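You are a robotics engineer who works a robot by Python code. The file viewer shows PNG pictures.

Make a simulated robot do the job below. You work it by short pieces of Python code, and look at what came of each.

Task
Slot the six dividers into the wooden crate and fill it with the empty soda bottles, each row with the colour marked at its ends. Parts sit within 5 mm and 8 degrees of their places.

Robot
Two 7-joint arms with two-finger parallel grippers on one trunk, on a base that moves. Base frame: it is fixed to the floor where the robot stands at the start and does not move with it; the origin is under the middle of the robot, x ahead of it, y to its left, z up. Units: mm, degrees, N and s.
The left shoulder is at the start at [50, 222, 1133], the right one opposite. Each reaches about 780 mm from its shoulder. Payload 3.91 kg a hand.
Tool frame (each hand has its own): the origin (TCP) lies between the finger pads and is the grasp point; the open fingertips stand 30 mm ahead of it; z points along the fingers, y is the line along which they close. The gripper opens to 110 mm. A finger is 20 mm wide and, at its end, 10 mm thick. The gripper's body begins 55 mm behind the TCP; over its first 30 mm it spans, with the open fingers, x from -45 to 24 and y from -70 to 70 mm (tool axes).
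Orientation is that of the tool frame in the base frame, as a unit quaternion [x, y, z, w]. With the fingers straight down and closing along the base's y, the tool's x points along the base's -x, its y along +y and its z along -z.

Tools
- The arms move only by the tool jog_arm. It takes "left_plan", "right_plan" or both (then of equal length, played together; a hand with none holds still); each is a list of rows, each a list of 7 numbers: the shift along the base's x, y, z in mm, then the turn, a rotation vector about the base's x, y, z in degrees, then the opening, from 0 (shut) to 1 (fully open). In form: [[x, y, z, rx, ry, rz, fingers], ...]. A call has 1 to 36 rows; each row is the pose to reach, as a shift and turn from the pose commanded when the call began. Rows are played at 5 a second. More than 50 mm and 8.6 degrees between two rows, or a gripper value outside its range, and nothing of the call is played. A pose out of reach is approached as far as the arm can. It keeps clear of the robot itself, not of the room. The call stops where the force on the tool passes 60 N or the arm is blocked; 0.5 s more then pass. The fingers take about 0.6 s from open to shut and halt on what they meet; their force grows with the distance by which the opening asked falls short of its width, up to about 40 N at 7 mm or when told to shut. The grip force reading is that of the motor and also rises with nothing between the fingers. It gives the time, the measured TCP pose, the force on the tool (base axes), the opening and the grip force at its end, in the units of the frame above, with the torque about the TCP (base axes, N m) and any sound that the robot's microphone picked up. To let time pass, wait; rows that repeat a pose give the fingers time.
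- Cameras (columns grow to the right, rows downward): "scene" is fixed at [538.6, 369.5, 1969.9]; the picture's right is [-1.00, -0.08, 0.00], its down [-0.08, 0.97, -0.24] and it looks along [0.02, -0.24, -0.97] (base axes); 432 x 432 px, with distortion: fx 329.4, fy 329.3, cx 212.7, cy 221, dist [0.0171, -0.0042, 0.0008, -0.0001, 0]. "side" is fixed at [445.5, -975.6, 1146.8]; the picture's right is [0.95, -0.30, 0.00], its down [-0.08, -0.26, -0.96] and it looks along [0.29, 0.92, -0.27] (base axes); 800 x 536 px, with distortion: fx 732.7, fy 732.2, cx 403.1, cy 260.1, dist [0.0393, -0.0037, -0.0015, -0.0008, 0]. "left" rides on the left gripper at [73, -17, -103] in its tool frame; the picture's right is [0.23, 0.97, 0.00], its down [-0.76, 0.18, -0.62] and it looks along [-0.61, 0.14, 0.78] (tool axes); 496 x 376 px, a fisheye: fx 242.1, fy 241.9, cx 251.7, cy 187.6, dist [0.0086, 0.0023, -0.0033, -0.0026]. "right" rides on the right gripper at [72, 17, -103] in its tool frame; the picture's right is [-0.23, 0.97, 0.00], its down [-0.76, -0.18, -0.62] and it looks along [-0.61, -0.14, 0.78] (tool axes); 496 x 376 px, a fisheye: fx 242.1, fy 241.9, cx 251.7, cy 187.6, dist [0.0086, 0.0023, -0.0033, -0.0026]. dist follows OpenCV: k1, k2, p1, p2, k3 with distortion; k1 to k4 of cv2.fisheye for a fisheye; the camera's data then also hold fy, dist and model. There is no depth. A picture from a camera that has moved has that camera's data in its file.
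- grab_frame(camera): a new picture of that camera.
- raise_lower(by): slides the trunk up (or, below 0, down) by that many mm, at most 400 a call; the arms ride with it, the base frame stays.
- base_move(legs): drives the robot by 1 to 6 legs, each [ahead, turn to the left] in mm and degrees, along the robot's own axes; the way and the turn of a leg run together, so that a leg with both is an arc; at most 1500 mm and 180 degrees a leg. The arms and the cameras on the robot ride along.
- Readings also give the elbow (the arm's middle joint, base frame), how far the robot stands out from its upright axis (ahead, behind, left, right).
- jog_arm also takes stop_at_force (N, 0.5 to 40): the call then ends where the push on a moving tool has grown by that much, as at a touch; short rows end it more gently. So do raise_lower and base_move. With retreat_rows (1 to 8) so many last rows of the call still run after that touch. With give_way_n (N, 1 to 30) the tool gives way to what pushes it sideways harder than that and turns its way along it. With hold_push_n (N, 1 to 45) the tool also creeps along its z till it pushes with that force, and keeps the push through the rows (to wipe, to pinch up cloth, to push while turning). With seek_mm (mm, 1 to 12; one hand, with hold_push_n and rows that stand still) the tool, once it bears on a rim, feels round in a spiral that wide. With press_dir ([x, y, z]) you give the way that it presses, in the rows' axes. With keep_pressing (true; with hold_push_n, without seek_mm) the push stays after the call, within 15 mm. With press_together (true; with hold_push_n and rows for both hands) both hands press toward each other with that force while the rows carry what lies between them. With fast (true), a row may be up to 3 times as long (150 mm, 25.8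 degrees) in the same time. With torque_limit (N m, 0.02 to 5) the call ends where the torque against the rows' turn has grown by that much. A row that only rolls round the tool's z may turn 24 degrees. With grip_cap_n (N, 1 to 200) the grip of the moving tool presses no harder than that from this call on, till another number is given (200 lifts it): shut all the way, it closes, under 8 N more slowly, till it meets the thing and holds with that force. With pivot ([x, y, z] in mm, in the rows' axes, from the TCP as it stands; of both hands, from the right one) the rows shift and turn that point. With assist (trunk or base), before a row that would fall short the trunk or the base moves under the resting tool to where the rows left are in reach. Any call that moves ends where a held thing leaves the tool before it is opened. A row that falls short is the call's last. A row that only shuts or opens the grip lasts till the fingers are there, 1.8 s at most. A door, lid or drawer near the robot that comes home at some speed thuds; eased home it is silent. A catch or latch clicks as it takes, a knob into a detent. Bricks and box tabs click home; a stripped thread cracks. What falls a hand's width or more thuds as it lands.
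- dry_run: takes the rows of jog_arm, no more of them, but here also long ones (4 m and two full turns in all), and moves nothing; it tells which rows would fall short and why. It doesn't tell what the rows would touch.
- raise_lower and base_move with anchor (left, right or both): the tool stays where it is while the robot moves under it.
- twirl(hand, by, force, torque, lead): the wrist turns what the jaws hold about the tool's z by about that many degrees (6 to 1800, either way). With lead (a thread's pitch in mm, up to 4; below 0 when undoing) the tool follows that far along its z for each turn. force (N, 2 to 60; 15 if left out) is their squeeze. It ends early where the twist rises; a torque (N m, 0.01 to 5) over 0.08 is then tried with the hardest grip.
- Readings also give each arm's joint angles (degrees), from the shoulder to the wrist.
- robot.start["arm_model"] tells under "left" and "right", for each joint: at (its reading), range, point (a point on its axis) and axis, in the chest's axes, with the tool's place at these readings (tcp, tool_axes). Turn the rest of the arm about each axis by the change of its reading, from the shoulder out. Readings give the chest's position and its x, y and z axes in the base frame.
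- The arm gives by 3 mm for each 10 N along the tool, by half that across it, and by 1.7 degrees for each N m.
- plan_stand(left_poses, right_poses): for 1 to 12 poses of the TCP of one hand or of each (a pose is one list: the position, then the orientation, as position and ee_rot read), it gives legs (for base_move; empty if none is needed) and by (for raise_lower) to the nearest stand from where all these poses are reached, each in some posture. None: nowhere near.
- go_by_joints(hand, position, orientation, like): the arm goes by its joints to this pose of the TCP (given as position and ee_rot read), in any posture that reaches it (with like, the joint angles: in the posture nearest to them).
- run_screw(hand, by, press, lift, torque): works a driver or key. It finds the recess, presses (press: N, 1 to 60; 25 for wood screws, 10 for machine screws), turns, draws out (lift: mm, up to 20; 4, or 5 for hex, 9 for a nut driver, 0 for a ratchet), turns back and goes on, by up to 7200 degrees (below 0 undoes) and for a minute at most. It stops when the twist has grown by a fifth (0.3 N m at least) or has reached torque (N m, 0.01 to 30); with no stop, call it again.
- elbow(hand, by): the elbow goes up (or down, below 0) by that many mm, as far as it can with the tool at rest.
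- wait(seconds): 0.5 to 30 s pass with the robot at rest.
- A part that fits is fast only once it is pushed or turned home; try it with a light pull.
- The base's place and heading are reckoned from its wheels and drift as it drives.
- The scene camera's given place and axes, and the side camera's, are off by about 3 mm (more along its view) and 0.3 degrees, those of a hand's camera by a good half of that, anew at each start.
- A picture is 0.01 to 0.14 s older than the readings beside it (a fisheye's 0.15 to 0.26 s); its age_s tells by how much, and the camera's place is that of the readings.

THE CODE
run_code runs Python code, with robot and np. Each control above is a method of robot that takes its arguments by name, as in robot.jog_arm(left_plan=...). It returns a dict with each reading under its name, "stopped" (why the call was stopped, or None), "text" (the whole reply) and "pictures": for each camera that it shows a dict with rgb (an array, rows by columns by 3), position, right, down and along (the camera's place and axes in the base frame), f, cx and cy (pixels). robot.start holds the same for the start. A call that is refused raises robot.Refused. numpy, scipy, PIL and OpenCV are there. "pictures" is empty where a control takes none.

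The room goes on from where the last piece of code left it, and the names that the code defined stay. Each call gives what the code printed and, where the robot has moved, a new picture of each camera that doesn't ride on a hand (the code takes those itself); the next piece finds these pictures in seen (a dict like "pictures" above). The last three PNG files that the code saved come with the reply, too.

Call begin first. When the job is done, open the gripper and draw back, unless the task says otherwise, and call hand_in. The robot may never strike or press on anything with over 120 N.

Request:
begin()

```text
The code runs in /workdir/runs/start0.
time_s: 0.0
left_position: [388.2, 112.6, 1044.1]
left_ee_rot: [-0.001, 1.0, 0.0, 0.0]
left_contact_force: [-0.6, 0.3, 0.6]
left_ft_torque: [0.02, 0.02, 0.01]
left_finger_gap: 110.2
left_grasp_force: 0.0
left_joint angles: [109.3, 36.4, -93.0, 109.9, -72.6, 92.7, -106.4]
left_elbow: [287.5, 382.1, 1213.4]
right_position: [340.7, -214.7, 1019.6]
right_ee_rot: [0.001, 1.0, 0.0, 0.0]
right_contact_force: [0.2, -0.4, -0.3]
right_ft_torque: [0.02, 0.02, -0.01]
right_finger_gap: 109.7
right_grasp_force: 0.0
right_joint angles: [71.8, 53.6, -51.7, 126.1, -84.9, 115.2, -110.0]
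right_elbow: [233.7, -449.5, 1088.5]
trunk travel left (down, up): [-375.0, 107.0]
robot x, y, heading: [-1.2, 3.2, -0.1]
stands out: [433.0, 293.0, 441.0, 522.0]
chest position: [0.2, -0.5, 1133.9]
chest axes: [[1.0, 0.0, 0.0], [0.0, 1.0, 0.0], [0.0, 0.0, 1.0]]
at 0 s; pictures: scene, side
```

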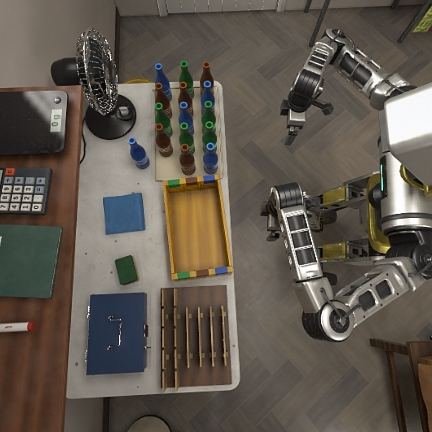

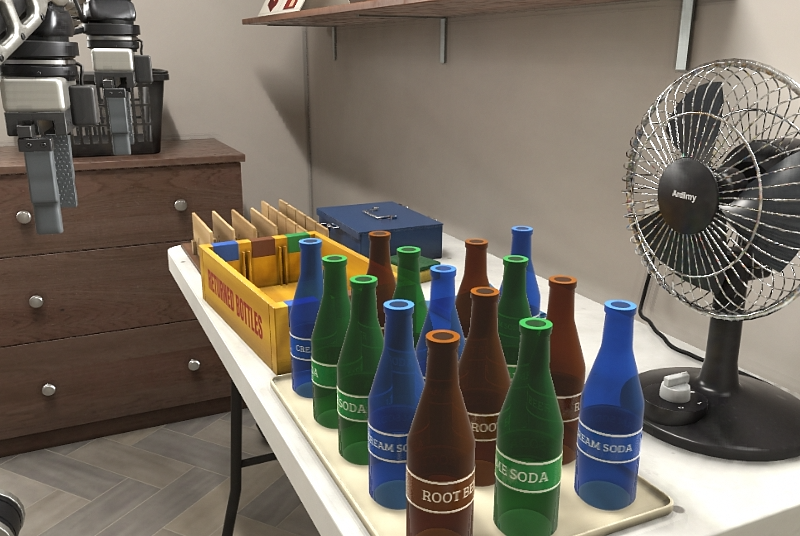

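```python
import numpy as np, cv2, json, time
from PIL import Image
print(robot.start.keys())
for k,v in robot.start.items():
    if k not in('pictures','text'): print(k,v)
P=robot.start['pictures']
for k,v in P.items():
    print(k,{a:(b if a!='rgb' else b.shape) for a,b in v.items()})
def save(img,name,scale=1,crop=None):
    im=img
    if crop is not None:
        x0,y0,x1,y1=crop; im=im[y0:y1,x0:x1]
    if scale!=1: im=cv2.resize(im,None,fx=scale,fy=scale,interpolation=cv2.INTER_CUBIC)
    Image.fromarray(im).save(name)
save(P['scene']['rgb'],'a.png',5,(110,40,260,240))
save(P['scene']['rgb'],'b.png',5,(110,220,260,410))
save(P['side']['rgb'],'c.png',4,(160,170,460,400))
```

```text
dict_keys(['stopped', 'text', 'time_s', 'left_position', 'left_ee_rot', 'left_contact_force', 'left_ft_torque', 'left_finger_gap', 'left_grasp_force', 'left_joint angles', 'left_elbow', 'right_position', 'right_ee_rot', 'right_contact_force', 'right_ft_torque', 'right_finger_gap', 'right_grasp_force', 'right_joint angles', 'right_elbow', 'trunk travel left (down, up)', 'robot x, y, heading', 'stands out', 'chest position', 'chest axes', 'pictures', 'arm_model'])
stopped None
time_s 0.0
left_position [388.2, 112.6, 1044.1]
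left_ee_rot [-0.001, 1.0, 0.0, 0.0]
left_contact_force [-0.6, 0.3, 0.6]
left_ft_torque [0.02, 0.02, 0.01]
left_finger_gap 110.2
left_grasp_force 0.0
left_joint angles [109.3, 36.4, -93.0, 109.9, -72.6, 92.7, -106.4]
left_elbow [287.5, 382.1, 1213.4]
right_position [340.7, -214.7, 1019.6]
right_ee_rot [0.001, 1.0, 0.0, 0.0]
right_contact_force [0.2, -0.4, -0.3]
right_ft_torque [0.02, 0.02, -0.01]
right_finger_gap 109.7
right_grasp_force 0.0
right_joint angles [71.8, 53.6, -51.7, 126.1, -84.9, 115.2, -110.0]
right_elbow [233.7, -449.5, 1088.5]
trunk travel left (down, up) [-375.0, 107.0]
robot x, y, heading [-1.2, 3.2, -0.1]
stands out [433.0, 293.0, 441.0, 522.0]
chest position [0.2, -0.5, 1133.9]
chest axes [[1.0, 0.0, 0.0], [0.0, 1.0, 0.0], [0.0, 0.0, 1.0]]
arm_model {'left': {'at': [109.25, 36.41, -92.99, 109.87, -72.59, 92.71, -106.43], 'range': [[-66.0, 170.0], [-23.0, 147.0], [-147.0, 147.0], [2.0, 144.0], [-164.0, 164.0], [-115.0, 115.0], [-172.0, 172.0]], 'point': [[50.0, 157.8, 0.0], [50.0, 222.2, 0.0], [117.8, 275.2, 23.7], [287.7, 382.8, 81.9], [332.1, 300.2, 92.3], [387.7, 112.7, 101.5], [387.7, 112.7, 46.5]], 'axis': [[0.0, -1.0, 0.0], [-0.3298, 0.0, 0.9441], [-0.7598, -0.5935, -0.2654], [0.3001, 0.042, -0.953], [-0.2842, 0.9576, -0.0473], [0.9587, 0.2845, 0.0004], [-0.0004, -0.0001, 1.0]], 'slides': [False, False, False, False, False, False, False], 'tcp': [387.8, 112.7, -88.5], 'tool_axes': [[-1.0, -0.0017, -0.0004], [-0.0017, 1.0, 0.0001], [0.0004, 0.0001, -1.0]]}, 'right': {'at': [71.76, 53.64, -51.71, 126.13, -84.89, 115.16, -109.99], 'range': [[-66.0, 170.0], [-23.0, 147.0], [-147.0, 147.0], [2.0, 144.0], [-164.0, 164.0], [-115.0, 115.0], [-172.0, 172.0]], 'point': [[50.0, -157.8, 0.0], [50.0, -222.2, 0.0], [100.3, -294.1, -16.6], [233.5, -452.6, -47.4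], [280.4, -381.7, -6.6], [341.0, -215.1, 76.6], [341.0, -215.1, 21.6]], 'axis': [[0.0, -1.0, 0.0], [-0.313, 0.0, -0.9497], [0.5631, -0.8053, -0.1856], [-0.2282, -0.3674, 0.9016], [0.3095, 0.8507, 0.425], [-0.9398, 0.3418, 0.0002], [-0.0003, -0.0002, -1.0]], 'slides': [False, False, False, False, False, False, False], 'tcp': [341.0, -215.2, -113.4], 'tool_axes': [[-1.0, -0.0001, 0.0003], [-0.0001, 1.0, -0.0002], [-0.0003, -0.0002, -1.0]]}}
scene {'position': array([ 538.6,  369.5, 1969.9]), 'right': array([-0.9964, -0.0843,  0.    ]), 'down': array([-0.0818,  0.9667, -0.2425]), 'along': array([ 0.0205, -0.2416, -0.9702]), 'f': 329.4, 'cx': 212.7, 'cy': 221.0, 'fy': 329.3, 'dist': array([ 0.0171, -0.0042,  0.0008, -0.0001,  0.    ]), 'model': 'radial', 'age_s': 0.037, 'rgb': (432, 432, 3)}
right {'position': array([ 268.3, -197.4, 1121.9]), 'right': array([0.2272, 0.9739, 0.0015]), 'down': array([ 0.7612, -0.1784,  0.6235]), 'along': array([ 0.6075, -0.1405, -0.7818]), 'f': 242.1, 'cx': 251.7, 'cy': 187.6, 'fy': 241.9, 'dist': array([ 0.0086,  0.0023, -0.0033, -0.0026]), 'model': 'fisheye', 'age_s': 0.162, 'rgb': (376, 496, 3)}
left {'position': array([ 314.9,   95. , 1148.3]), 'right': array([-2.296e-01,  9.733e-01, -2.000e-04]), 'down': array([0.7614, 0.1797, 0.6228]), 'along': array([ 0.6063,  0.1428, -0.7823]), 'f': 242.1, 'cx': 251.7, 'cy': 187.6, 'fy': 241.9, 'dist': array([ 0.0086,  0.0023, -0.0033, -0.0026]), 'model': 'fisheye', 'age_s': 0.175, 'rgb': (376, 496, 3)}
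side {'position': array([ 445.5, -975.6, 1146.8]), 'right': array([ 0.9538, -0.3005,  0.    ]), 'down': array([-0.0815, -0.2586, -0.9625]), 'along': array([ 0.2892,  0.9181, -0.2712]), 'f': 732.7, 'cx': 403.1, 'cy': 260.1, 'fy': 732.2, 'dist': array([ 0.0393, -0.0037, -0.0015, -0.0008,  0.    ]), 'model': 'radial', 'age_s': 0.038, 'rgb': (536, 800, 3)}
at 0 s; pictures: a.png, b.png, c.png
```

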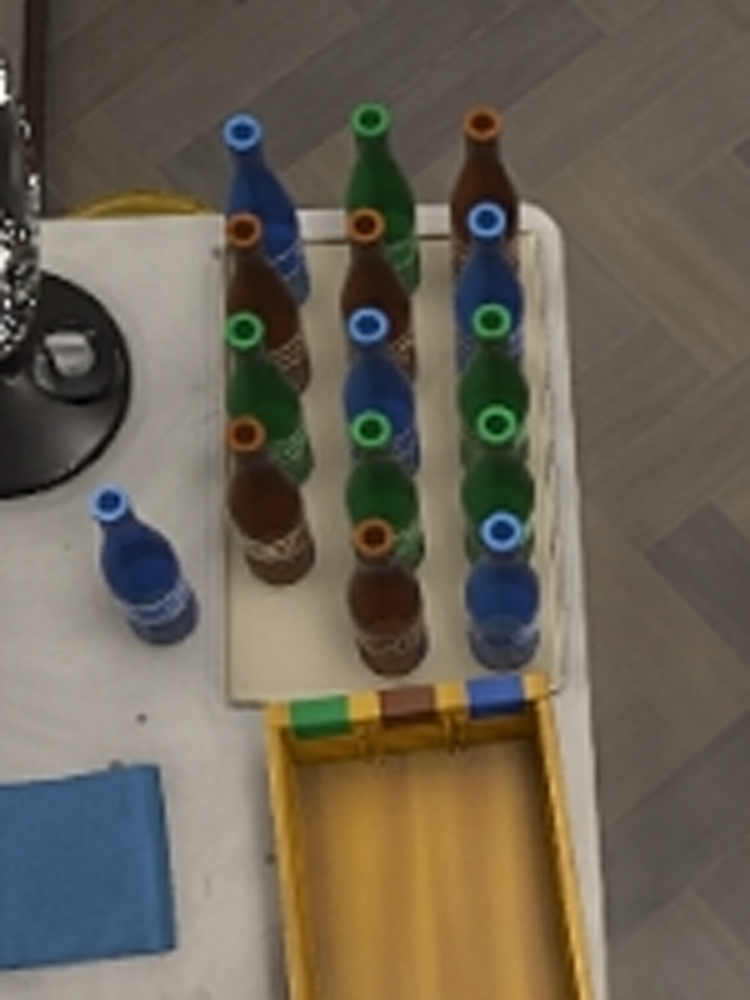

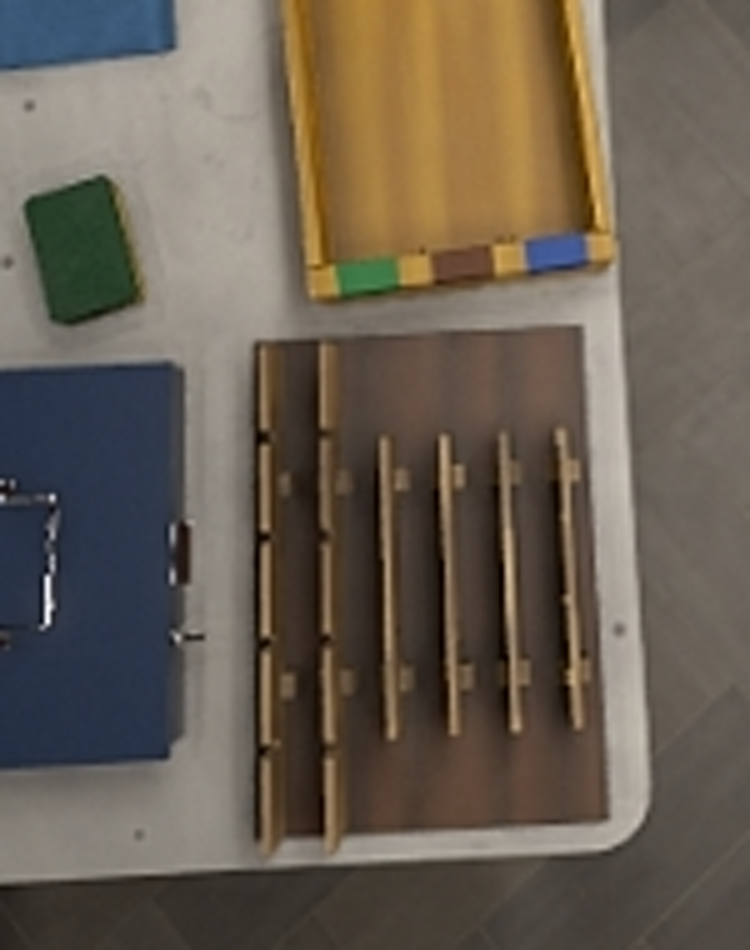

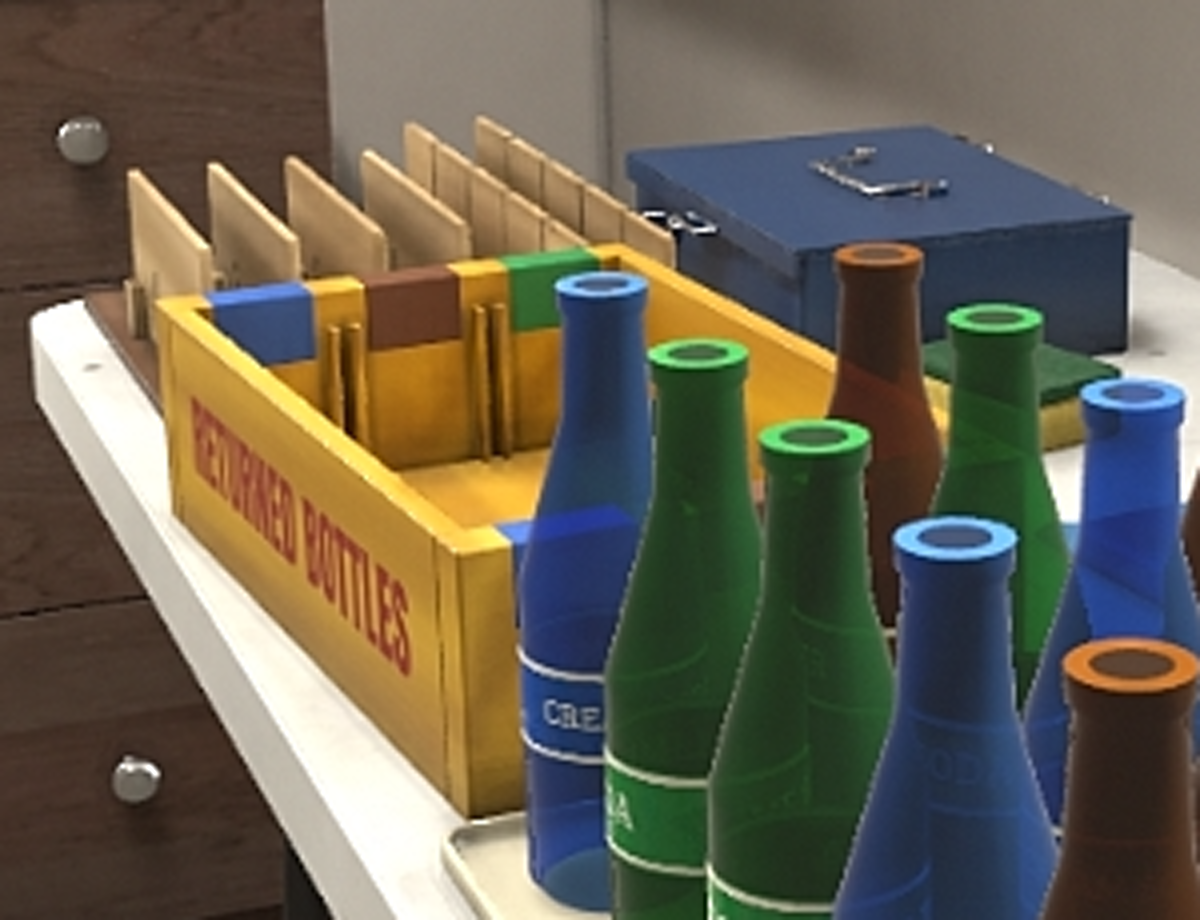

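```python
from scipy.spatial.transform import Rotation as Rot
from scipy.optimize import least_squares
np.set_printoptions(precision=2,suppress=True,linewidth=160)
def camR(c):
    R=np.array([c['right'],c['down'],c['along']],float)
    u,s,vt=np.linalg.svd(R); return u@vt
def Kof(c): return np.array([[c['f'],0,c['cx']],[0,c.get('fy',c['f']),c['cy']],[0,0,1.]])
def proj(c,X):
    X=np.atleast_2d(np.array(X,float)); Xc=(X-np.array(c['position']))@camR(c).T
    if c['model']=='fisheye':
        r=np.hypot(Xc[:,0],Xc[:,1]); th=np.arctan2(r,Xc[:,2]); k=c['dist']
        td=th*(1+k[0]*th**2+k[1]*th**4+k[2]*th**6+k[3]*th**8)
        s=td/np.maximum(r,1e-9)
        return np.stack([c['f']*Xc[:,0]*s+c['cx'],c['fy']*Xc[:,1]*s+c['cy']],1)
    p,_=cv2.projectPoints(Xc.reshape(-1,1,3),np.zeros(3),np.zeros(3),Kof(c),np.array(c['dist'],float))
    return p.reshape(-1,2)
def ray(c,uv):
    uv=np.atleast_2d(np.array(uv,float))
    if c['model']=='fisheye':
        x=(uv[:,0]-c['cx'])/c['f']; y=(uv[:,1]-c['cy'])/c['fy']; td=np.hypot(x,y); th=td.copy(); k=c['dist']
        for i in range(20):
            th=td/(1+k[0]*th**2+k[1]*th**4+k[2]*th**6+k[3]*th**8)
        s=np.sin(th)/np.maximum(td,1e-9)
        d=np.stack([x*s,y*s,np.cos(th)],1)
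    else:
        n=cv2.undistortPoints(uv.reshape(-1,1,2),Kof(c),np.array(c['dist'],float)).reshape(-1,2)
        d=np.c_[n,np.ones(len(n))]; d/=np.linalg.norm(d,axis=1)[:,None]
    return d@camR(c)
def atz(c,uv,z):
    d=ray(c,uv); p=np.array(c['position'],float)
    return p+d*((z-p[2])/d[:,2])[:,None]
def tri(obs):
    A=np.zeros((3,3));b=np.zeros(3)
    for c,uv in obs:
        d=ray(c,uv)[0]; M=np.eye(3)-np.outer(d,d); A+=M;b+=M@np.array(c['position'],float)
    X=np.linalg.solve(A,b)
    return X,[np.round(proj(c,X)[0]-np.array(uv),1) for c,uv in obs]
def un(p,scale,crop): return ((p[0]+0.5)/scale-0.5+crop[0],(p[1]+0.5)/scale-0.5+crop[1])
S0=P['scene'];D0=P['side']
A=lambda p:un(p,5,(110,40));B=lambda p:un(p,5,(110,220));C=lambda p:un(p,4,(160,170))
for n,a,b in [('blue near',A((502,531)),C((602,285))),('brown',A((373,538)),C((878,254))),('green',A((496,424)),C((698,353))),('blue',A((486,219)),C((956,537))),('brown',A((482,122)),C((1134,664))),('blue far',A((241,131)),(620,305)),('blue out',A((109,501)),(522,229)),
   ('crate c1',B((613,261)),C((157,298))),('crate c2',B((309,294)),C((622,244))),('crate c3',A((546,675)),C((455,553))),('div1',B((577,727)),C((134,172))),('divL',B((270,852)),C((481,118)))]:
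    print(n,*tri([(S0,a),(D0,b)]))
save(P['left']['rgb'],'a.png',2);save(P['right']['rgb'],'b.png',2)
```

```text
blue near [ 591.67 -151.9   936.45] [array([0.1, 0. ]), array([ 0.3, -0. ])]
brown [ 679.01 -139.05  936.55] [array([0.2, 0.1]), array([ 0.5, -0.1])]
green [ 602.7  -232.68  936.43] [array([0.1, 0. ]), array([ 0.5, -0.1])]
blue [ 624.4  -395.68  936.07] [array([0.1, 0. ]), array([ 0.3, -0.1])]
brown [ 635.02 -477.04  935.68] [array([-0., -0.]), array([-0.2,  0.1])]
blue far [ 809.1  -453.94  935.34] [array([0.2, 0.1]), array([ 0.8, -0.4])]
blue out [ 864.09 -153.32  931.87] [array([0.2, 0.1]), array([ 0.5, -0.2])]
crate c1 [479.42 260.07 839.52] [array([0.5, 0.1]), array([ 1.2, -0. ])]
crate c2 [682.94 299.73 839.59] [array([0.6, 0.1]), array([ 1.1, -0.2])]
crate c3 [553.78 -89.63 836.81] [array([0.3, 0.1]), array([ 1. , -0.1])]
div1 [481.16 555.87 832.82] [array([0.7, 0.1]), array([ 1.1, -0. ])]
divL [668.86 643.89 834.06] [array([0.3, 0.1]), array([ 0.5, -0.1])]
at 0 s; pictures: a.png, b.png
```

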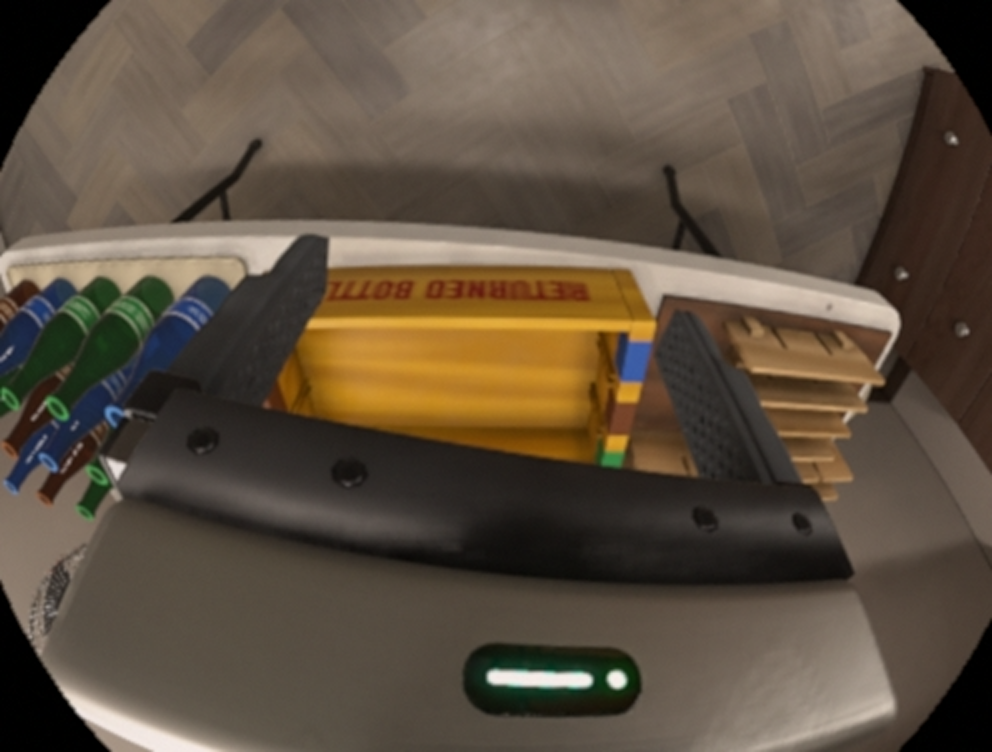

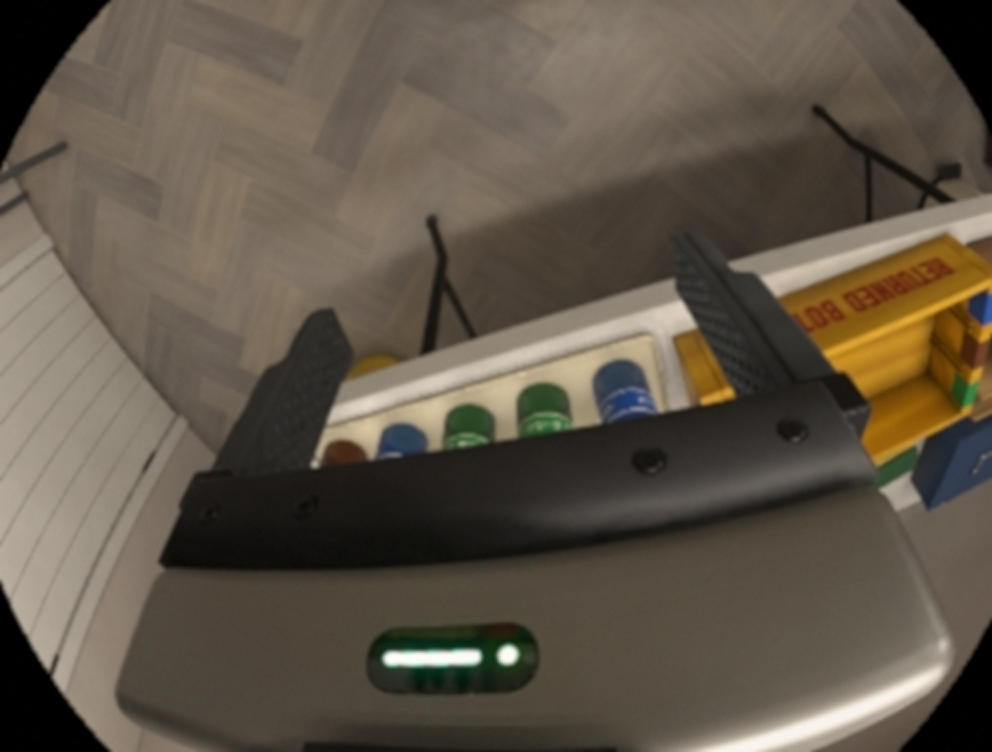

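```python
def ortho(c,z,xr,yr,res=1.0,grid=50):
    xs=np.arange(xr[1],xr[0],-res); ys=np.arange(yr[1],yr[0],-res)
    Y,X=np.meshgrid(ys,xs)
    uv=proj(c,np.stack([X.ravel(),Y.ravel(),np.full(X.size,z)],1)).reshape(X.shape+(2,)).astype(np.float32)
    im=cv2.remap(c['rgb'],uv[...,0],uv[...,1],cv2.INTER_CUBIC)
    if grid:
        for x in range(int(np.ceil(xr[0]/grid))*grid,int(xr[1]),grid):
            r=int((xr[1]-x)/res); cv2.line(im,(0,r),(12,r),(255,255,0),1); cv2.putText(im,str(x),(14,r+4),0,0.4,(255,255,0),1)
        for y in range(int(np.ceil(yr[0]/grid))*grid,int(yr[1]),grid):
            q=int((yr[1]-y)/res); cv2.line(im,(q,0),(q,12),(255,255,0),1); cv2.putText(im,str(y),(q-12,24),0,0.4,(255,255,0),1)
    return im
save(ortho(S0,748,(200,1200),(-650,800)),'a.png')
print(tri([(S0,A((231,698))),(D0,(380,325))]))
print('table corner',atz(S0,[B((640,840)),A((555,212))],748))
print('tray',tri([(S0,A((556,690))),(D0,C((450,835)))]))
print('cratebottom',tri([(P['left'],(629/2,270/2)),(D0,C((172,512)))]))
def quat_down(yaw):
    # yaw: rotation about base z from default down pose
    return (Rot.from_euler('z',yaw,degrees=True)*Rot.from_quat([0,1,0,0])).as_quat()
q0=list(quat_down(0));q90=list(quat_down(-80));q91=list(quat_down(100))
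print(robot.plan_stand(left_poses=[[700,500,830]+q90,[500,460,830]+q90,[650,110,830]+q90,[650,110,950]+q90,[620,0,830]+q0,[700,500,950]+q90]))
print(robot.plan_stand(left_poses=[[700,500,830]+q91,[500,460,830]+q91,[650,110,830]+q91,[650,110,950]+q91,[620,0,830]+q0,[700,500,950]+q91]))
print(robot.plan_stand(right_poses=[[810,-454,920]+q0,[864,-153,920]+q0,[864,-153,1120]+q0,[810,-454,1120]+q0,[660,240,920]+q0,[660,240,1050]+q0,[520,220,920]+q0]))
```

```text
(array([746.73, -56.57, 793.81]), [array([11.6,  3.9]), array([31.1, -9.6])])
table corner [[ 431.57  636.35  748.  ]
 [ 582.34 -546.8   748.  ]]
tray (array([ 545.62, -112.43,  751.  ]), [array([0.4, 0.1]), array([ 1.4, -0.2])])
cratebottom (array([476.56, 253.2 , 747.73]), [array([-0.,  0.]), array([-0.,  0.])])
{'stopped': None, 'text': 'legs: [[300.0, 0.0]]\nby: 0.0', 'legs': [[300.0, 0.0]], 'by': 0.0, 'pictures': {}}
{'stopped': None, 'text': 'legs: [[300.0, 0.0]]\nby: 0.0', 'legs': [[300.0, 0.0]], 'by': 0.0, 'pictures': {}}
{'stopped': None, 'text': 'legs: [[0.0, -18.4], [237.2, 0.0], [0.0, 78.4]]\nby: 0.0', 'legs': [[0.0, -18.4], [237.2, 0.0], [0.0, 78.4]], 'by': 0.0, 'pictures': {}}
at 0 s; pictures: scene, side, a.png
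```

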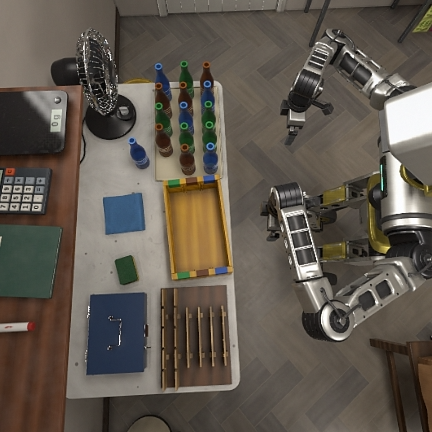

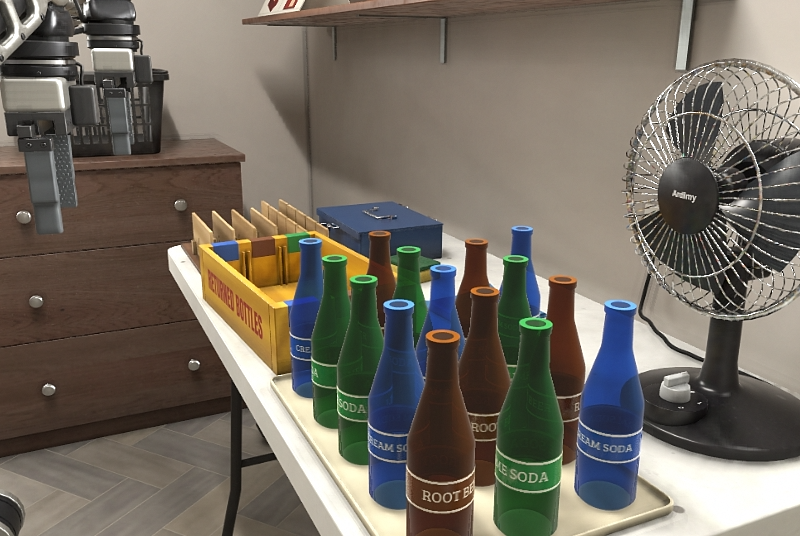

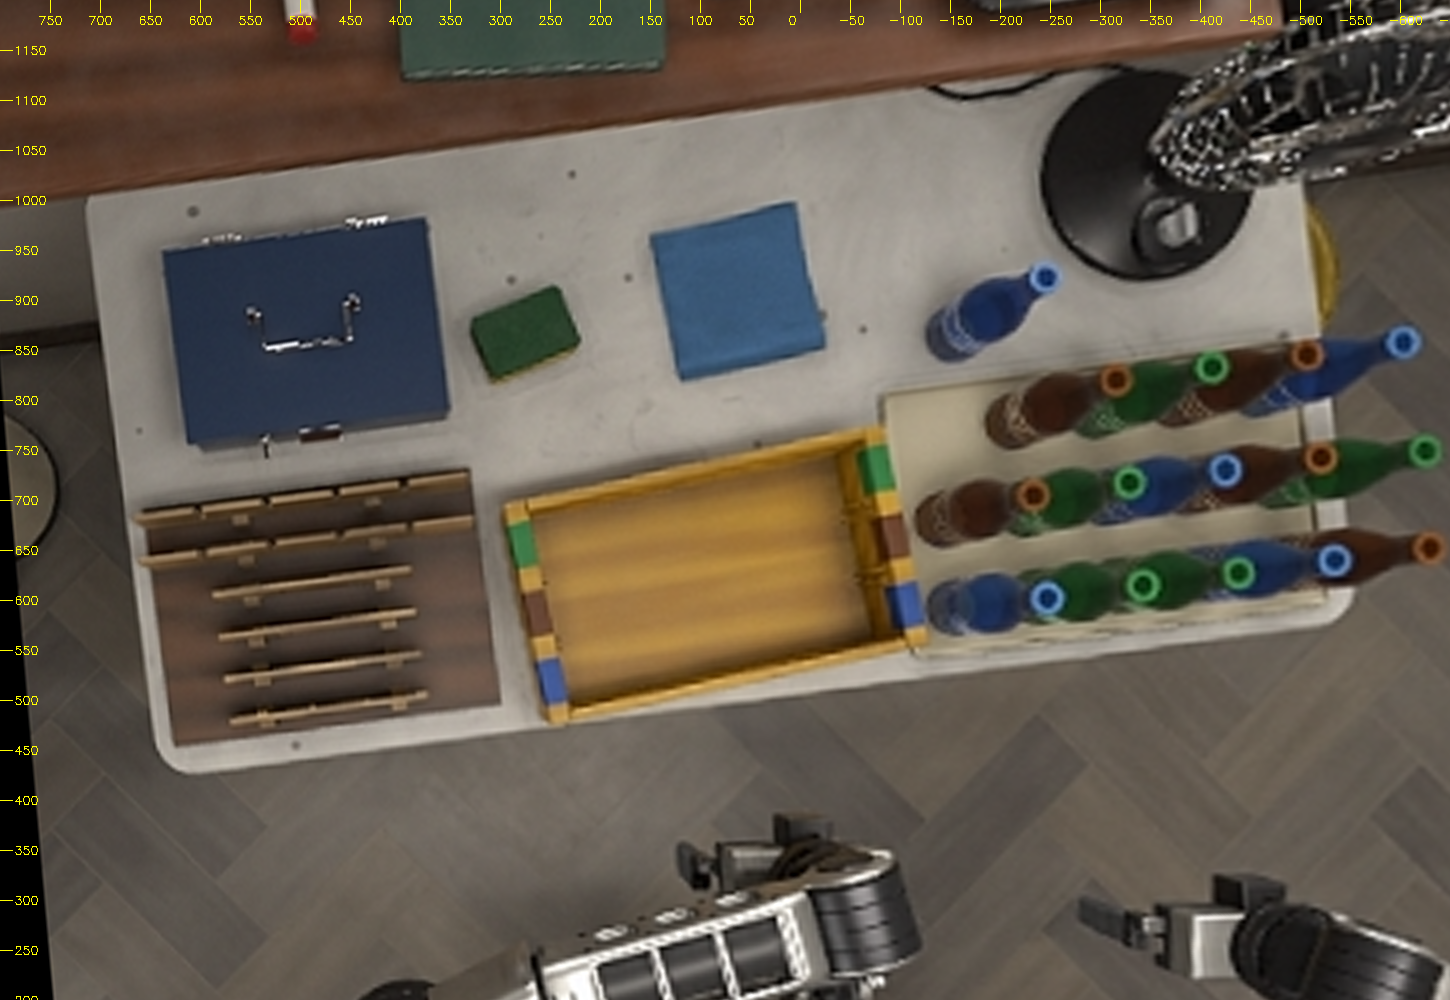

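```python
save(S0['rgb'],'a.png',5,(250,120,432,350))
for uv in [(312,200),(323,195),(325,260),(322,205),(320,245)]:
    print(uv,[atz(S0,uv,z)[0] for z in (0,150,300)])
print('chest',atz(S0,(380,178),1150))
print('side thing',[atz(D0,(24,515),z)[0] for z in (0,150,300,500)])
```

```text
(312, 200) [array([ -27.34, -308.58,    0.  ]), array([  15.75, -256.95,  150.  ]), array([  58.85, -205.32,  300.  ])]
(323, 195) [array([ -95.55, -347.35,    0.  ]), array([ -47.26, -292.76,  150.  ]), array([   1.02, -238.18,  300.  ])]
(325, 260) [array([-108.58,   61.5 ,    0.  ]), array([-59.3 ,  84.95, 150.  ]), array([-10.02, 108.41, 300.  ])]
(322, 205) [array([ -89.61, -281.09,    0.  ]), array([ -41.77, -231.55,  150.  ]), array([   6.06, -182.01,  300.  ])]
(320, 245) [array([-78.53, -26.94,   0.  ]), array([-31.54,   3.24, 150.  ]), array([ 15.46,  33.43, 300.  ])]
chest [[ 125.46   11.17 1150.  ]]
side thing [array([ 16.68, 895.37,   0.  ]), array([ 72.77, 650.65, 150.  ]), array([128.86, 405.93, 300.  ]), array([203.65,  79.64, 500.  ])]
at 0 s; pictures: a.png
```

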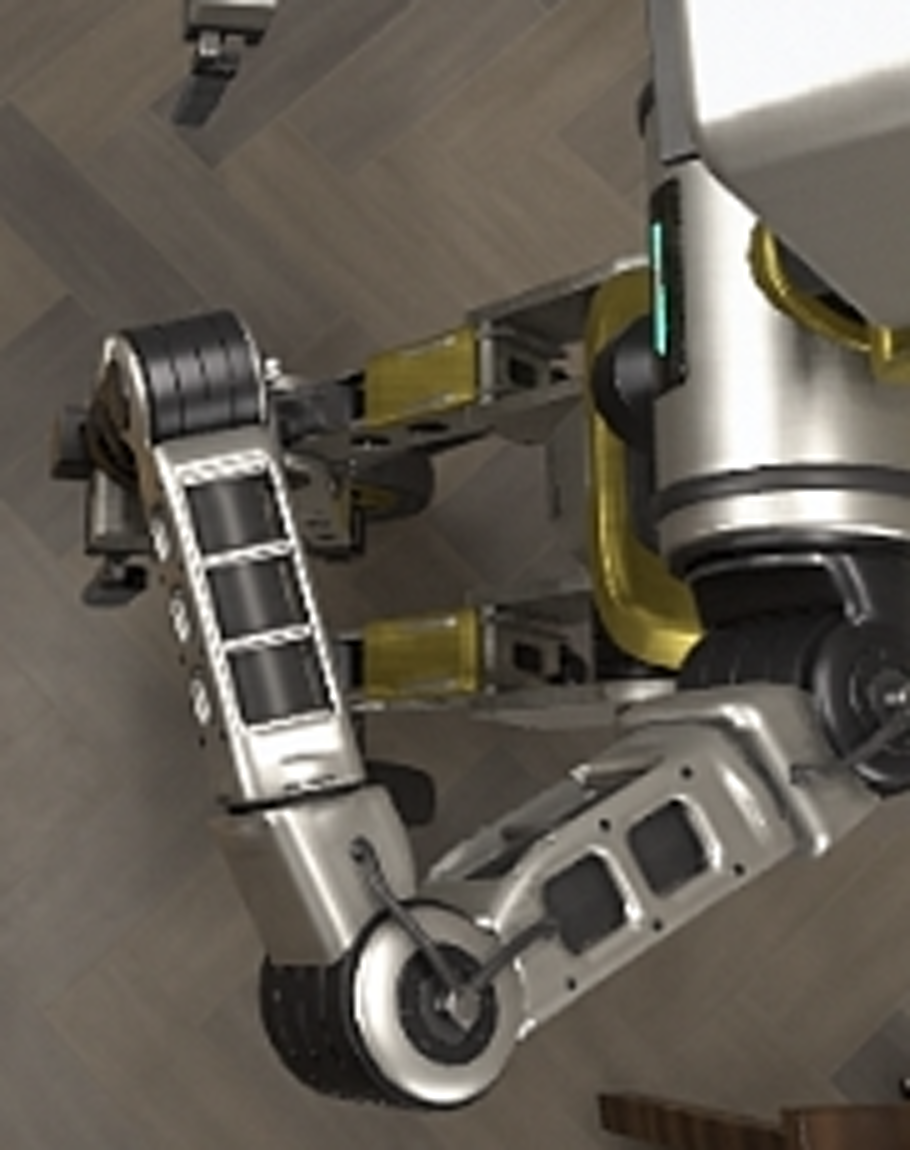

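```python
AM=robot.start['arm_model']
def fk(hand,q,full=False):
    m=AM[hand]; R=np.eye(3); t=np.zeros(3); pts=[]
    for i in range(7):
        p=np.array(m['point'][i]); a=np.array(m['axis'][i]); a=a/np.linalg.norm(a)
        pts.append(R@p+t)
        Ri=Rot.from_rotvec(a*np.radians(q[i]-m['at'][i])).as_matrix()
        t=t+R@(p-Ri@p); R=R@Ri
    T=R@np.array(m['tcp'])+t; Rt=R@np.array(m['tool_axes']).T
    return (T,Rt,pts) if full else (T,Rt)
def ik(hand,pos,Rm,q0=None,w=0.02):
    m=AM[hand]; rg=np.array(m['range']); q0=np.array(m['at'] if q0 is None else q0,float)
    q0=np.clip(q0,rg[:,0]+1.1,rg[:,1]-1.1)
    def f(q):
        T,Rt=fk(hand,q)
        return np.r_[T-pos,Rot.from_matrix(Rt@Rm.T).as_rotvec()*300,(q-q0)*w]
    s=least_squares(f,q0,bounds=(rg[:,0]+1,rg[:,1]-1))
    return s.x,np.linalg.norm(s.fun[:6])
def Rdown(yaw): return Rot.from_quat(quat_down(yaw)).as_matrix()
def test(hand,stand,pos,yaw,q0=None):
    x,y,h,z=stand; Rb=Rot.from_euler('z',h,degrees=True).as_matrix()
    p=Rb.T@(np.array(pos,float)-np.array([x,y,z]))
    return ik(hand,p,Rb.T@Rdown(yaw),q0)
print('legs',atz(P['left'],[(255/2,143/2),(668/2,172/2)],0),atz(P['right'],[(432/2,218/2),(817/2,108/2)],0))
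st=(250,20,7,1160)
for pos,yaw in [((700,490,820),97),((500,470,820),97),((500,470,950),97),((650,110,820),101),((590,100,950),101),((640,10,820),11),((600,200,820),11),((640,10,820),191),((600,200,820),191),((600,200,950),191)]:
    print('L',pos,yaw,*test('left',st,pos,yaw))
for pos,yaw in [((810,-454,920),-80),((810,-454,1130),-80),((635,-477,1130),-80),((864,-153,1130),-80),((590,-150,1130),-80),((660,245,1130),-80),((660,245,920),-80),((520,220,920),-80),((660,245,920),0)]:
    print('R',pos,yaw,*test('right',st,pos,yaw))
```

```text
legs [[ 626.65 -467.54    0.  ]
 [ 492.71  550.76    0.  ]] [[ 623.43 -456.96    0.  ]
 [ 489.9   553.1     0.  ]]
L (700, 490, 820) 97 [  81.87   52.82 -107.93   65.49  -84.14   65.78  -77.81] 0.0051928556262661315
L (500, 470, 820) 97 [  85.46   89.02 -116.41  114.07 -103.82   62.03  -61.48] 0.013125869227869237
L (500, 470, 950) 97 [  98.75   97.   -102.22  121.9   -92.77   87.56  -64.92] 0.009041420132198927
L (650, 110, 820) 101 [  77.41   19.93 -102.79   94.04 -103.51   74.14   -8.66] 0.0146403233837806
L (590, 100, 950) 101 [  98.06   23.04 -102.23  114.55  -86.92   78.72    4.42] 0.016056541934626283
L (640, 10, 820) 11 [  80.98    1.52 -108.28   83.99  -97.48   70.82  -90.81] 0.006705307463807143
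L (600, 200, 820) 11 [  82.08   38.26 -110.72  111.39 -106.04   68.83  -98.7 ] 0.006838044034590138
L (640, 10, 820) 191 [ 128.74  -22.   -146.    117.   -147.2     7.91 -171.  ] 133.77466713218476
L (600, 200, 820) 191 [ 139.98  -22.   -146.    139.7  -141.76   19.36 -171.  ] 165.88620989157062
L (600, 200, 950) 191 [ 167.05  -22.   -146.    136.8  -163.    -14.89 -153.11] 126.8377734616256
R (810, -454, 920) -80 [  69.28   56.7   -59.72   48.25 -106.81   91.83 -104.71] 0.020175870901215448
R (810, -454, 1130) -80 [ 101.75   49.46  -66.8    34.3  -113.32  114.   -111.58] 0.04420195859665091
R (635, -477, 1130) -80 [ 17.67 102.19   0.24  88.41 -78.31 108.22 -94.59] 0.048449856340052354
R (864, -153, 1130) -80 [  98.01   21.    -64.68   41.28 -106.96  114.    -74.65] 0.029414999317757543
R (590, -150, 1130) -80 [ 98.29  55.15 -63.7  123.76 -66.04 114.   -18.1 ] 0.013489128462320704
R (660, 245, 1130) -80 [112.65 -22.   -89.91  42.78 -69.47  98.19 -26.48] 12.930155897344354
R (660, 245, 920) -80 [ 82.37 -22.   -89.63  47.78 -97.43  87.43 -23.09] 1.977477453286913
R (520, 220, 920) -80 [  57.52  -18.91  -73.23   84.6  -125.71  111.13   -1.08] 0.014469652981460761
R (660, 245, 920) 0 [  82.39  -22.    -89.67   47.8   -97.38   87.41 -103.06] 1.9676262698684706
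at 0 s; pictures: none, as the robot has not moved
```

```python
LAST={'r':robot.start}
def upd(r):
    LAST['r']=r; return r
def pose(hand):
    r=LAST['r']; return np.array(r[hand+'_position'],float),Rot.from_quat(r[hand+'_ee_rot']).as_matrix()
def show(r=None,hands=('left','right')):
    r=r or LAST['r']
    for h in hands:
        R=Rot.from_quat(r[h+'_ee_rot']).as_matrix(); e=Rot.from_matrix(R@Rdown(0).T).as_euler('ZYX',degrees=True)
        print(h,r[h+'_position'],'ypr',np.round(e,1),'F',r[h+'_contact_force'],'T',r[h+'_ft_torque'],'gap',r[h+'_finger_gap'],r[h+'_grasp_force'],'q',r[h+'_joint angles'])
    print('  t',r['time_s'],'stopped',r['stopped'],'base',r['robot x, y, heading'],'chest',r['chest position'], {k:v for k,v in r.items() if 'sound' in k or 'heard' in k})
GRIP={'left':1.0,'right':1.0}
r=upd(robot.jog_arm(right_plan=[[-10*i,-10*i,12*i,0,0,0,1] for i in range(1,6)]))
print(r['text'])
r=upd(robot.base_move(legs=[[0,7.3],[235,0]]))
print(r['text'])
```

```text
time_s: 1.5
left_position: [388.1, 112.8, 1044.4]
left_ee_rot: [-0.001, 1.0, 0.0, 0.0]
left_contact_force: [-0.1, 0.2, -0.6]
left_ft_torque: [-0.01, -0.01, 0.01]
left_finger_gap: 110.2
left_grasp_force: 0.1
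left_joint angles: [108.9, 36.5, -93.2, 110.1, -73.1, 92.3, -106.3]
left_elbow: [286.9, 384.3, 1217.3]
right_position: [291.1, -265.7, 1076.9]
right_ee_rot: [0.001, 1.0, 0.0, 0.0]
right_contact_force: [0.6, 0.8, 0.0]
right_ft_torque: [0.04, -0.01, -0.01]
right_finger_gap: 109.7
right_grasp_force: 0.2
right_joint angles: [93.0, 70.9, -61.6, 131.4, -67.4, 112.1, -114.8]
right_elbow: [161.7, -496.4, 1152.3]
right joints allow a turn about the tool's z of: [290.0, -50.0]
trunk travel left (down, up): [-375.0, 107.0]
robot x, y, heading: [-1.2, 3.2, -0.1]
stands out: [433.0, 293.0, 442.0, 564.0]
chest position: [-0.8, -0.3, 1136.8]
chest axes: [[1.0, 0.0001, 0.0002], [-0.0001, 1.0, -0.0001], [-0.0002, 0.0001, 1.0]]
time_s: 3.7
left_position: [600.2, 190.3, 1043.2]
left_ee_rot: [-0.063, 0.998, -0.001, -0.002]
left_contact_force: [0.3, -0.7, 0.1]
left_ft_torque: [-0.01, 0.01, 0.03]
left_finger_gap: 110.2
left_grasp_force: 0.0
left_joint angles: [108.8, 36.5, -93.2, 110.1, -73.0, 92.4, -106.4]
left_elbow: [466.7, 444.5, 1218.6]
right_position: [551.1, -198.6, 1077.0]
right_ee_rot: [-0.062, 0.998, 0.0, -0.002]
right_contact_force: [0.2, 0.3, -1.0]
right_ft_torque: [-0.01, 0.02, -0.01]
right_finger_gap: 109.7
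right_grasp_force: 0.0
right_joint angles: [92.9, 70.9, -61.5, 131.4, -67.3, 112.3, -114.7]
right_elbow: [454.8, -443.3, 1153.8]
trunk travel left (down, up): [-379.0, 104.0]
robot x, y, heading: [229.6, 29.7, 7.3]
stands out: [434.0, 293.0, 442.0, 564.0]
chest position: [229.2, 29.3, 1137.0]
chest axes: [[0.9922, 0.1243, -0.0016], [-0.1243, 0.9922, 0.0], [0.0015, 0.0002, 1.0]]
at 4 s; pictures: scene, side
```

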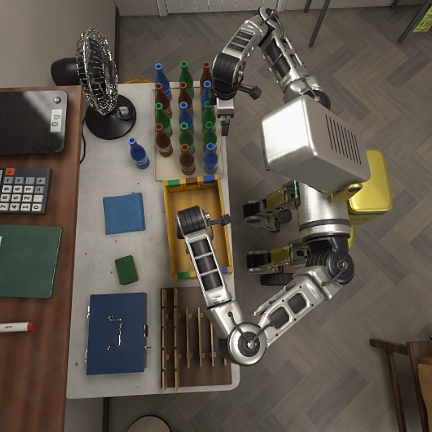

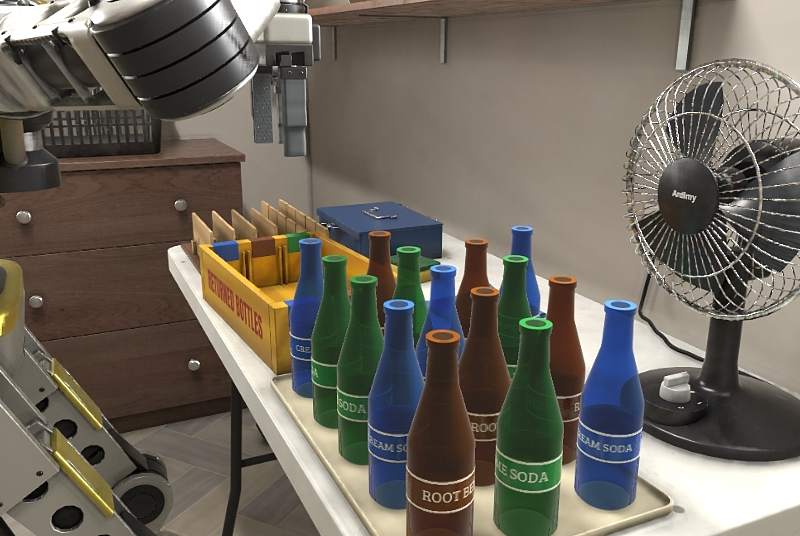

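```python
def rows_to(hand,pos,Rm,g,vmax=40,wmax=7,start=None,base=None,ease=True,g0=None):
    p0,R0=pose(hand) if base is None else base
    ps,Rs=(p0,R0) if start is None else start
    d=np.array(pos,float)-ps; rv=Rot.from_matrix(Rm@Rs.T).as_rotvec()
    n=max(1,int(np.ceil(max(np.linalg.norm(d)/vmax,np.degrees(np.linalg.norm(rv))/wmax))))
    if ease and n>=2:
        n+=1; ss=np.r_[0.5,np.ones(n-2),0.5]; ss=np.cumsum(ss)/ss.sum()
    else: ss=np.arange(1,n+1)/n
    out=[]
    for s in ss:
        p=ps+d*s; R=Rot.from_rotvec(rv*s).as_matrix()@Rs
        out.append(list(p-p0)+list(np.degrees(Rot.from_matrix(R@R0.T).as_rotvec()))+[g])
    return [[float(v) for v in r] for r in out]
CMD={}
def cmdpose(hand):
    return CMD[hand] if CMD.get(hand) is not None else pose(hand)
def move(hand,pos=None,R=None,g=None,vmax=40,wmax=7,hold=0,ease=True,**kw):
    p0,R0=cmdpose(hand)
    pos=p0 if pos is None else np.array(pos,float)
    if R is None: R=R0
    elif np.isscalar(R): R=Rdown(R)
    if g is None: g=GRIP[hand]
    GRIP[hand]=g
    rows=rows_to(hand,pos,R,g,vmax,wmax,base=(p0,R0),ease=ease)
    rows+= [rows[-1]]*hold
    assert len(rows)<=36,len(rows)
    r=upd(robot.jog_arm(**{hand+'_plan':rows},**kw))
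    pm,Rm=pose(hand)
    if r['stopped'] or np.linalg.norm(pm-pos)>6:
        CMD[hand]=None
        print('!!',hand,'stopped:',r['stopped'],'at',pm,'aim',pos,'F',r[hand+'_contact_force'])
    else: CMD[hand]=(pos,R)
    return r
VIEWS={}
def grab(cam,name=None):
    r=upd(robot.grab_frame(camera=cam)); c=dict(r['pictures'][cam])
    if cam in('left','right'):
        c['hand']=cam; c['tcp']=np.array(r[cam+'_position'],float); c['Rt']=Rot.from_quat(r[cam+'_ee_rot']).as_matrix(); c['gap']=r[cam+'_finger_gap']
    if name: VIEWS[name]=c
    return c
# shelf: front edge in the scene picture, and in the side picture
for z in (1300,1350,1400,1450):
    print(z,atz(S0,[(66,390),(80,90)],z).round(0).tolist(),atz(D0,[(243,18),(400,1)],z).round(0).tolist())
print('fan',tri([(S0,(107,68)),(D0,(682,196))]))
r=robot.grab_frame(camera='left'); print(r.keys())
c=grab('left','c0'); save(c['rgb'],'a.png',2)
show()
```

```text
1300 [[795.0, 546.0, 1300.0], [885.0, -83.0, 1300.0]] [[821.0, 2696.0, 1300.0], [1160.0, 1325.0, 1300.0]]
1350 [[776.0, 533.0, 1350.0], [860.0, -50.0, 1350.0]] [[943.0, 3895.0, 1350.0], [1394.0, 2076.0, 1350.0]]
1400 [[757.0, 519.0, 1400.0], [834.0, -16.0, 1400.0]] [[1066.0, 5093.0, 1400.0], [1627.0, 2827.0, 1400.0]]
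1450 [[738.0, 506.0, 1450.0], [808.0, 18.0, 1450.0]] [[1188.0, 6291.0, 1450.0], [1860.0, 3577.0, 1450.0]]
fan (array([ 947.67, -358.88, 1012.93]), [array([2.8, 2.9]), array([10.5, -6.6])])
dict_keys(['stopped', 'text', 'taken', 'pictures'])
Traceback (most recent call last):
  File "code7", line 47, in <module>
    c=grab('left','c0'); save(c['rgb'],'a.png',2)
  File "code7", line 39, in grab
    c['hand']=cam; c['tcp']=np.array(r[cam+'_position'],float); c['Rt']=Rot.from_quat(r[cam+'_ee_rot']).as_matrix(); c['gap']=r[cam+'_finger_gap']
                                     ~^^^^^^^^^^^^^^^^^
KeyError: 'left_position'
at 4 s; pictures: none, as the robot has not moved
```

```python
print(r['text'],r['taken']); print({k:v for k,v in r['pictures']['left'].items() if k!='rgb'})
def grab(cam,name=None,settle=0.5):
    if settle: upd(robot.wait(seconds=settle))
    r=LAST['r']
    c=dict(robot.grab_frame(camera=cam)['pictures'][cam])
    if cam in('left','right'):
        c['hand']=cam; c['tcp']=np.array(r[cam+'_position'],float); c['Rt']=Rot.from_quat(r[cam+'_ee_rot']).as_matrix(); c['gap']=r[cam+'_finger_gap']
    if name: VIEWS[name]=c
    return c
c=grab('left','c0'); save(c['rgb'],'a.png',2)
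show()
print(c['Rt'].T@(c['position']-c['tcp']), np.round(camR(c)@c['Rt'],4).tolist())
for i in range(4):
    upd(robot.wait(seconds=1)); show(hands=['left'])
# shelf edge: the side camera's rays at x of the shelf
for z in (1150,1200,1220,1250):
    print(z,atz(S0,[(66,390),(80,90)],z).round(0).tolist(),atz(D0,[(243,18),(400,1)],z).round(0).tolist())
save(D0['rgb'],'b.png',3,(230,0,730,120))
```

```text
taken 
{'position': array([ 529.5,  163.2, 1146.1]), 'right': array([-0.35,  0.94,  0.  ]), 'down': array([0.74, 0.27, 0.62]), 'along': array([ 0.58,  0.22, -0.78]), 'f': 242.1, 'cx': 251.7, 'cy': 187.6, 'fy': 241.9, 'dist': array([ 0.01,  0.  , -0.  , -0.  ]), 'model': 'fisheye', 'age_s': 0.178}
left [598.4, 190.2, 1043.9] ypr [7.2 0.  0. ] F [-1.5, -1.0, -0.5] T [0.03, -0.01, 0.01] gap 110.2 0.0 q [108.8, 36.5, -93.2, 110.2, -73.1, 92.3, -106.3]
right [547.7, -199.0, 1078.3] ypr [7. 0. 0.] F [0.4, 0.3, -0.1] T [-0.02, -0.02, -0.01] gap 109.7 0.0 q [92.9, 70.9, -61.5, 131.4, -67.4, 112.2, -114.7]
  t 4.2 stopped None base [225.8, 27.1, 6.8] chest [227.7, 28.8, 1135.5] {}
[  73.92  -17.75 -103.8 ] [[0.2296, 0.9733, 0.0003], [-0.7621, 0.18, -0.6219], [-0.6054, 0.1425, 0.7831]]
left [598.9, 190.3, 1043.9] ypr [7.2 0.  0. ] F [-0.5, 1.2, -0.5] T [0.02, 0.01, 0.02] gap 110.2 0.0 q [108.8, 36.5, -93.2, 110.2, -73.1, 92.3, -106.3]
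  t 5.2 stopped None base [226.2, 27.1, 6.8] chest [228.5, 28.1, 1136.7] {}
left [598.9, 190.3, 1043.9] ypr [7.2 0.  0. ] F [0.0, -0.2, 0.5] T [-0.04, -0.04, 0.01] gap 110.2 0.0 q [108.8, 36.5, -93.2, 110.2, -73.1, 92.3, -106.3]
  t 6.2 stopped None base [226.2, 27.1, 6.8] chest [228.5, 28.1, 1136.7] {}
left [598.9, 190.3, 1043.9] ypr [7.2 0.  0. ] F [-0.2, -0.1, 0.8] T [0.04, -0.02, 0.0] gap 110.2 0.1 q [108.8, 36.5, -93.2, 110.2, -73.1, 92.3, -106.3]
  t 7.2 stopped None base [226.2, 27.1, 6.8] chest [228.5, 28.1, 1136.7] {}
left [598.9, 190.3, 1043.9] ypr [7.2 0.  0. ] F [0.1, 0.1, 1.0] T [-0.01, -0.01, 0.0] gap 110.2 0.1 q [108.8, 36.5, -93.2, 110.2, -73.1, 92.3, -106.3]
  t 8.2 stopped None base [226.2, 27.1, 6.8] chest [228.5, 28.1, 1136.7] {}
1150 [[853.0, 585.0, 1150.0], [963.0, -185.0, 1150.0]] [[453.0, -899.0, 1150.0], [460.0, -928.0, 1150.0]]
1200 [[834.0, 572.0, 1200.0], [937.0, -151.0, 1200.0]] [[576.0, 299.0, 1200.0], [694.0, -177.0, 1200.0]]
1220 [[826.0, 567.0, 1220.0], [927.0, -137.0, 1220.0]] [[625.0, 779.0, 1220.0], [787.0, 124.0, 1220.0]]
1250 [[815.0, 559.0, 1250.0], [911.0, -117.0, 1250.0]] [[698.0, 1498.0, 1250.0], [927.0, 574.0, 1250.0]]
at 8 s; pictures: scene, side, a.png, b.png
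```

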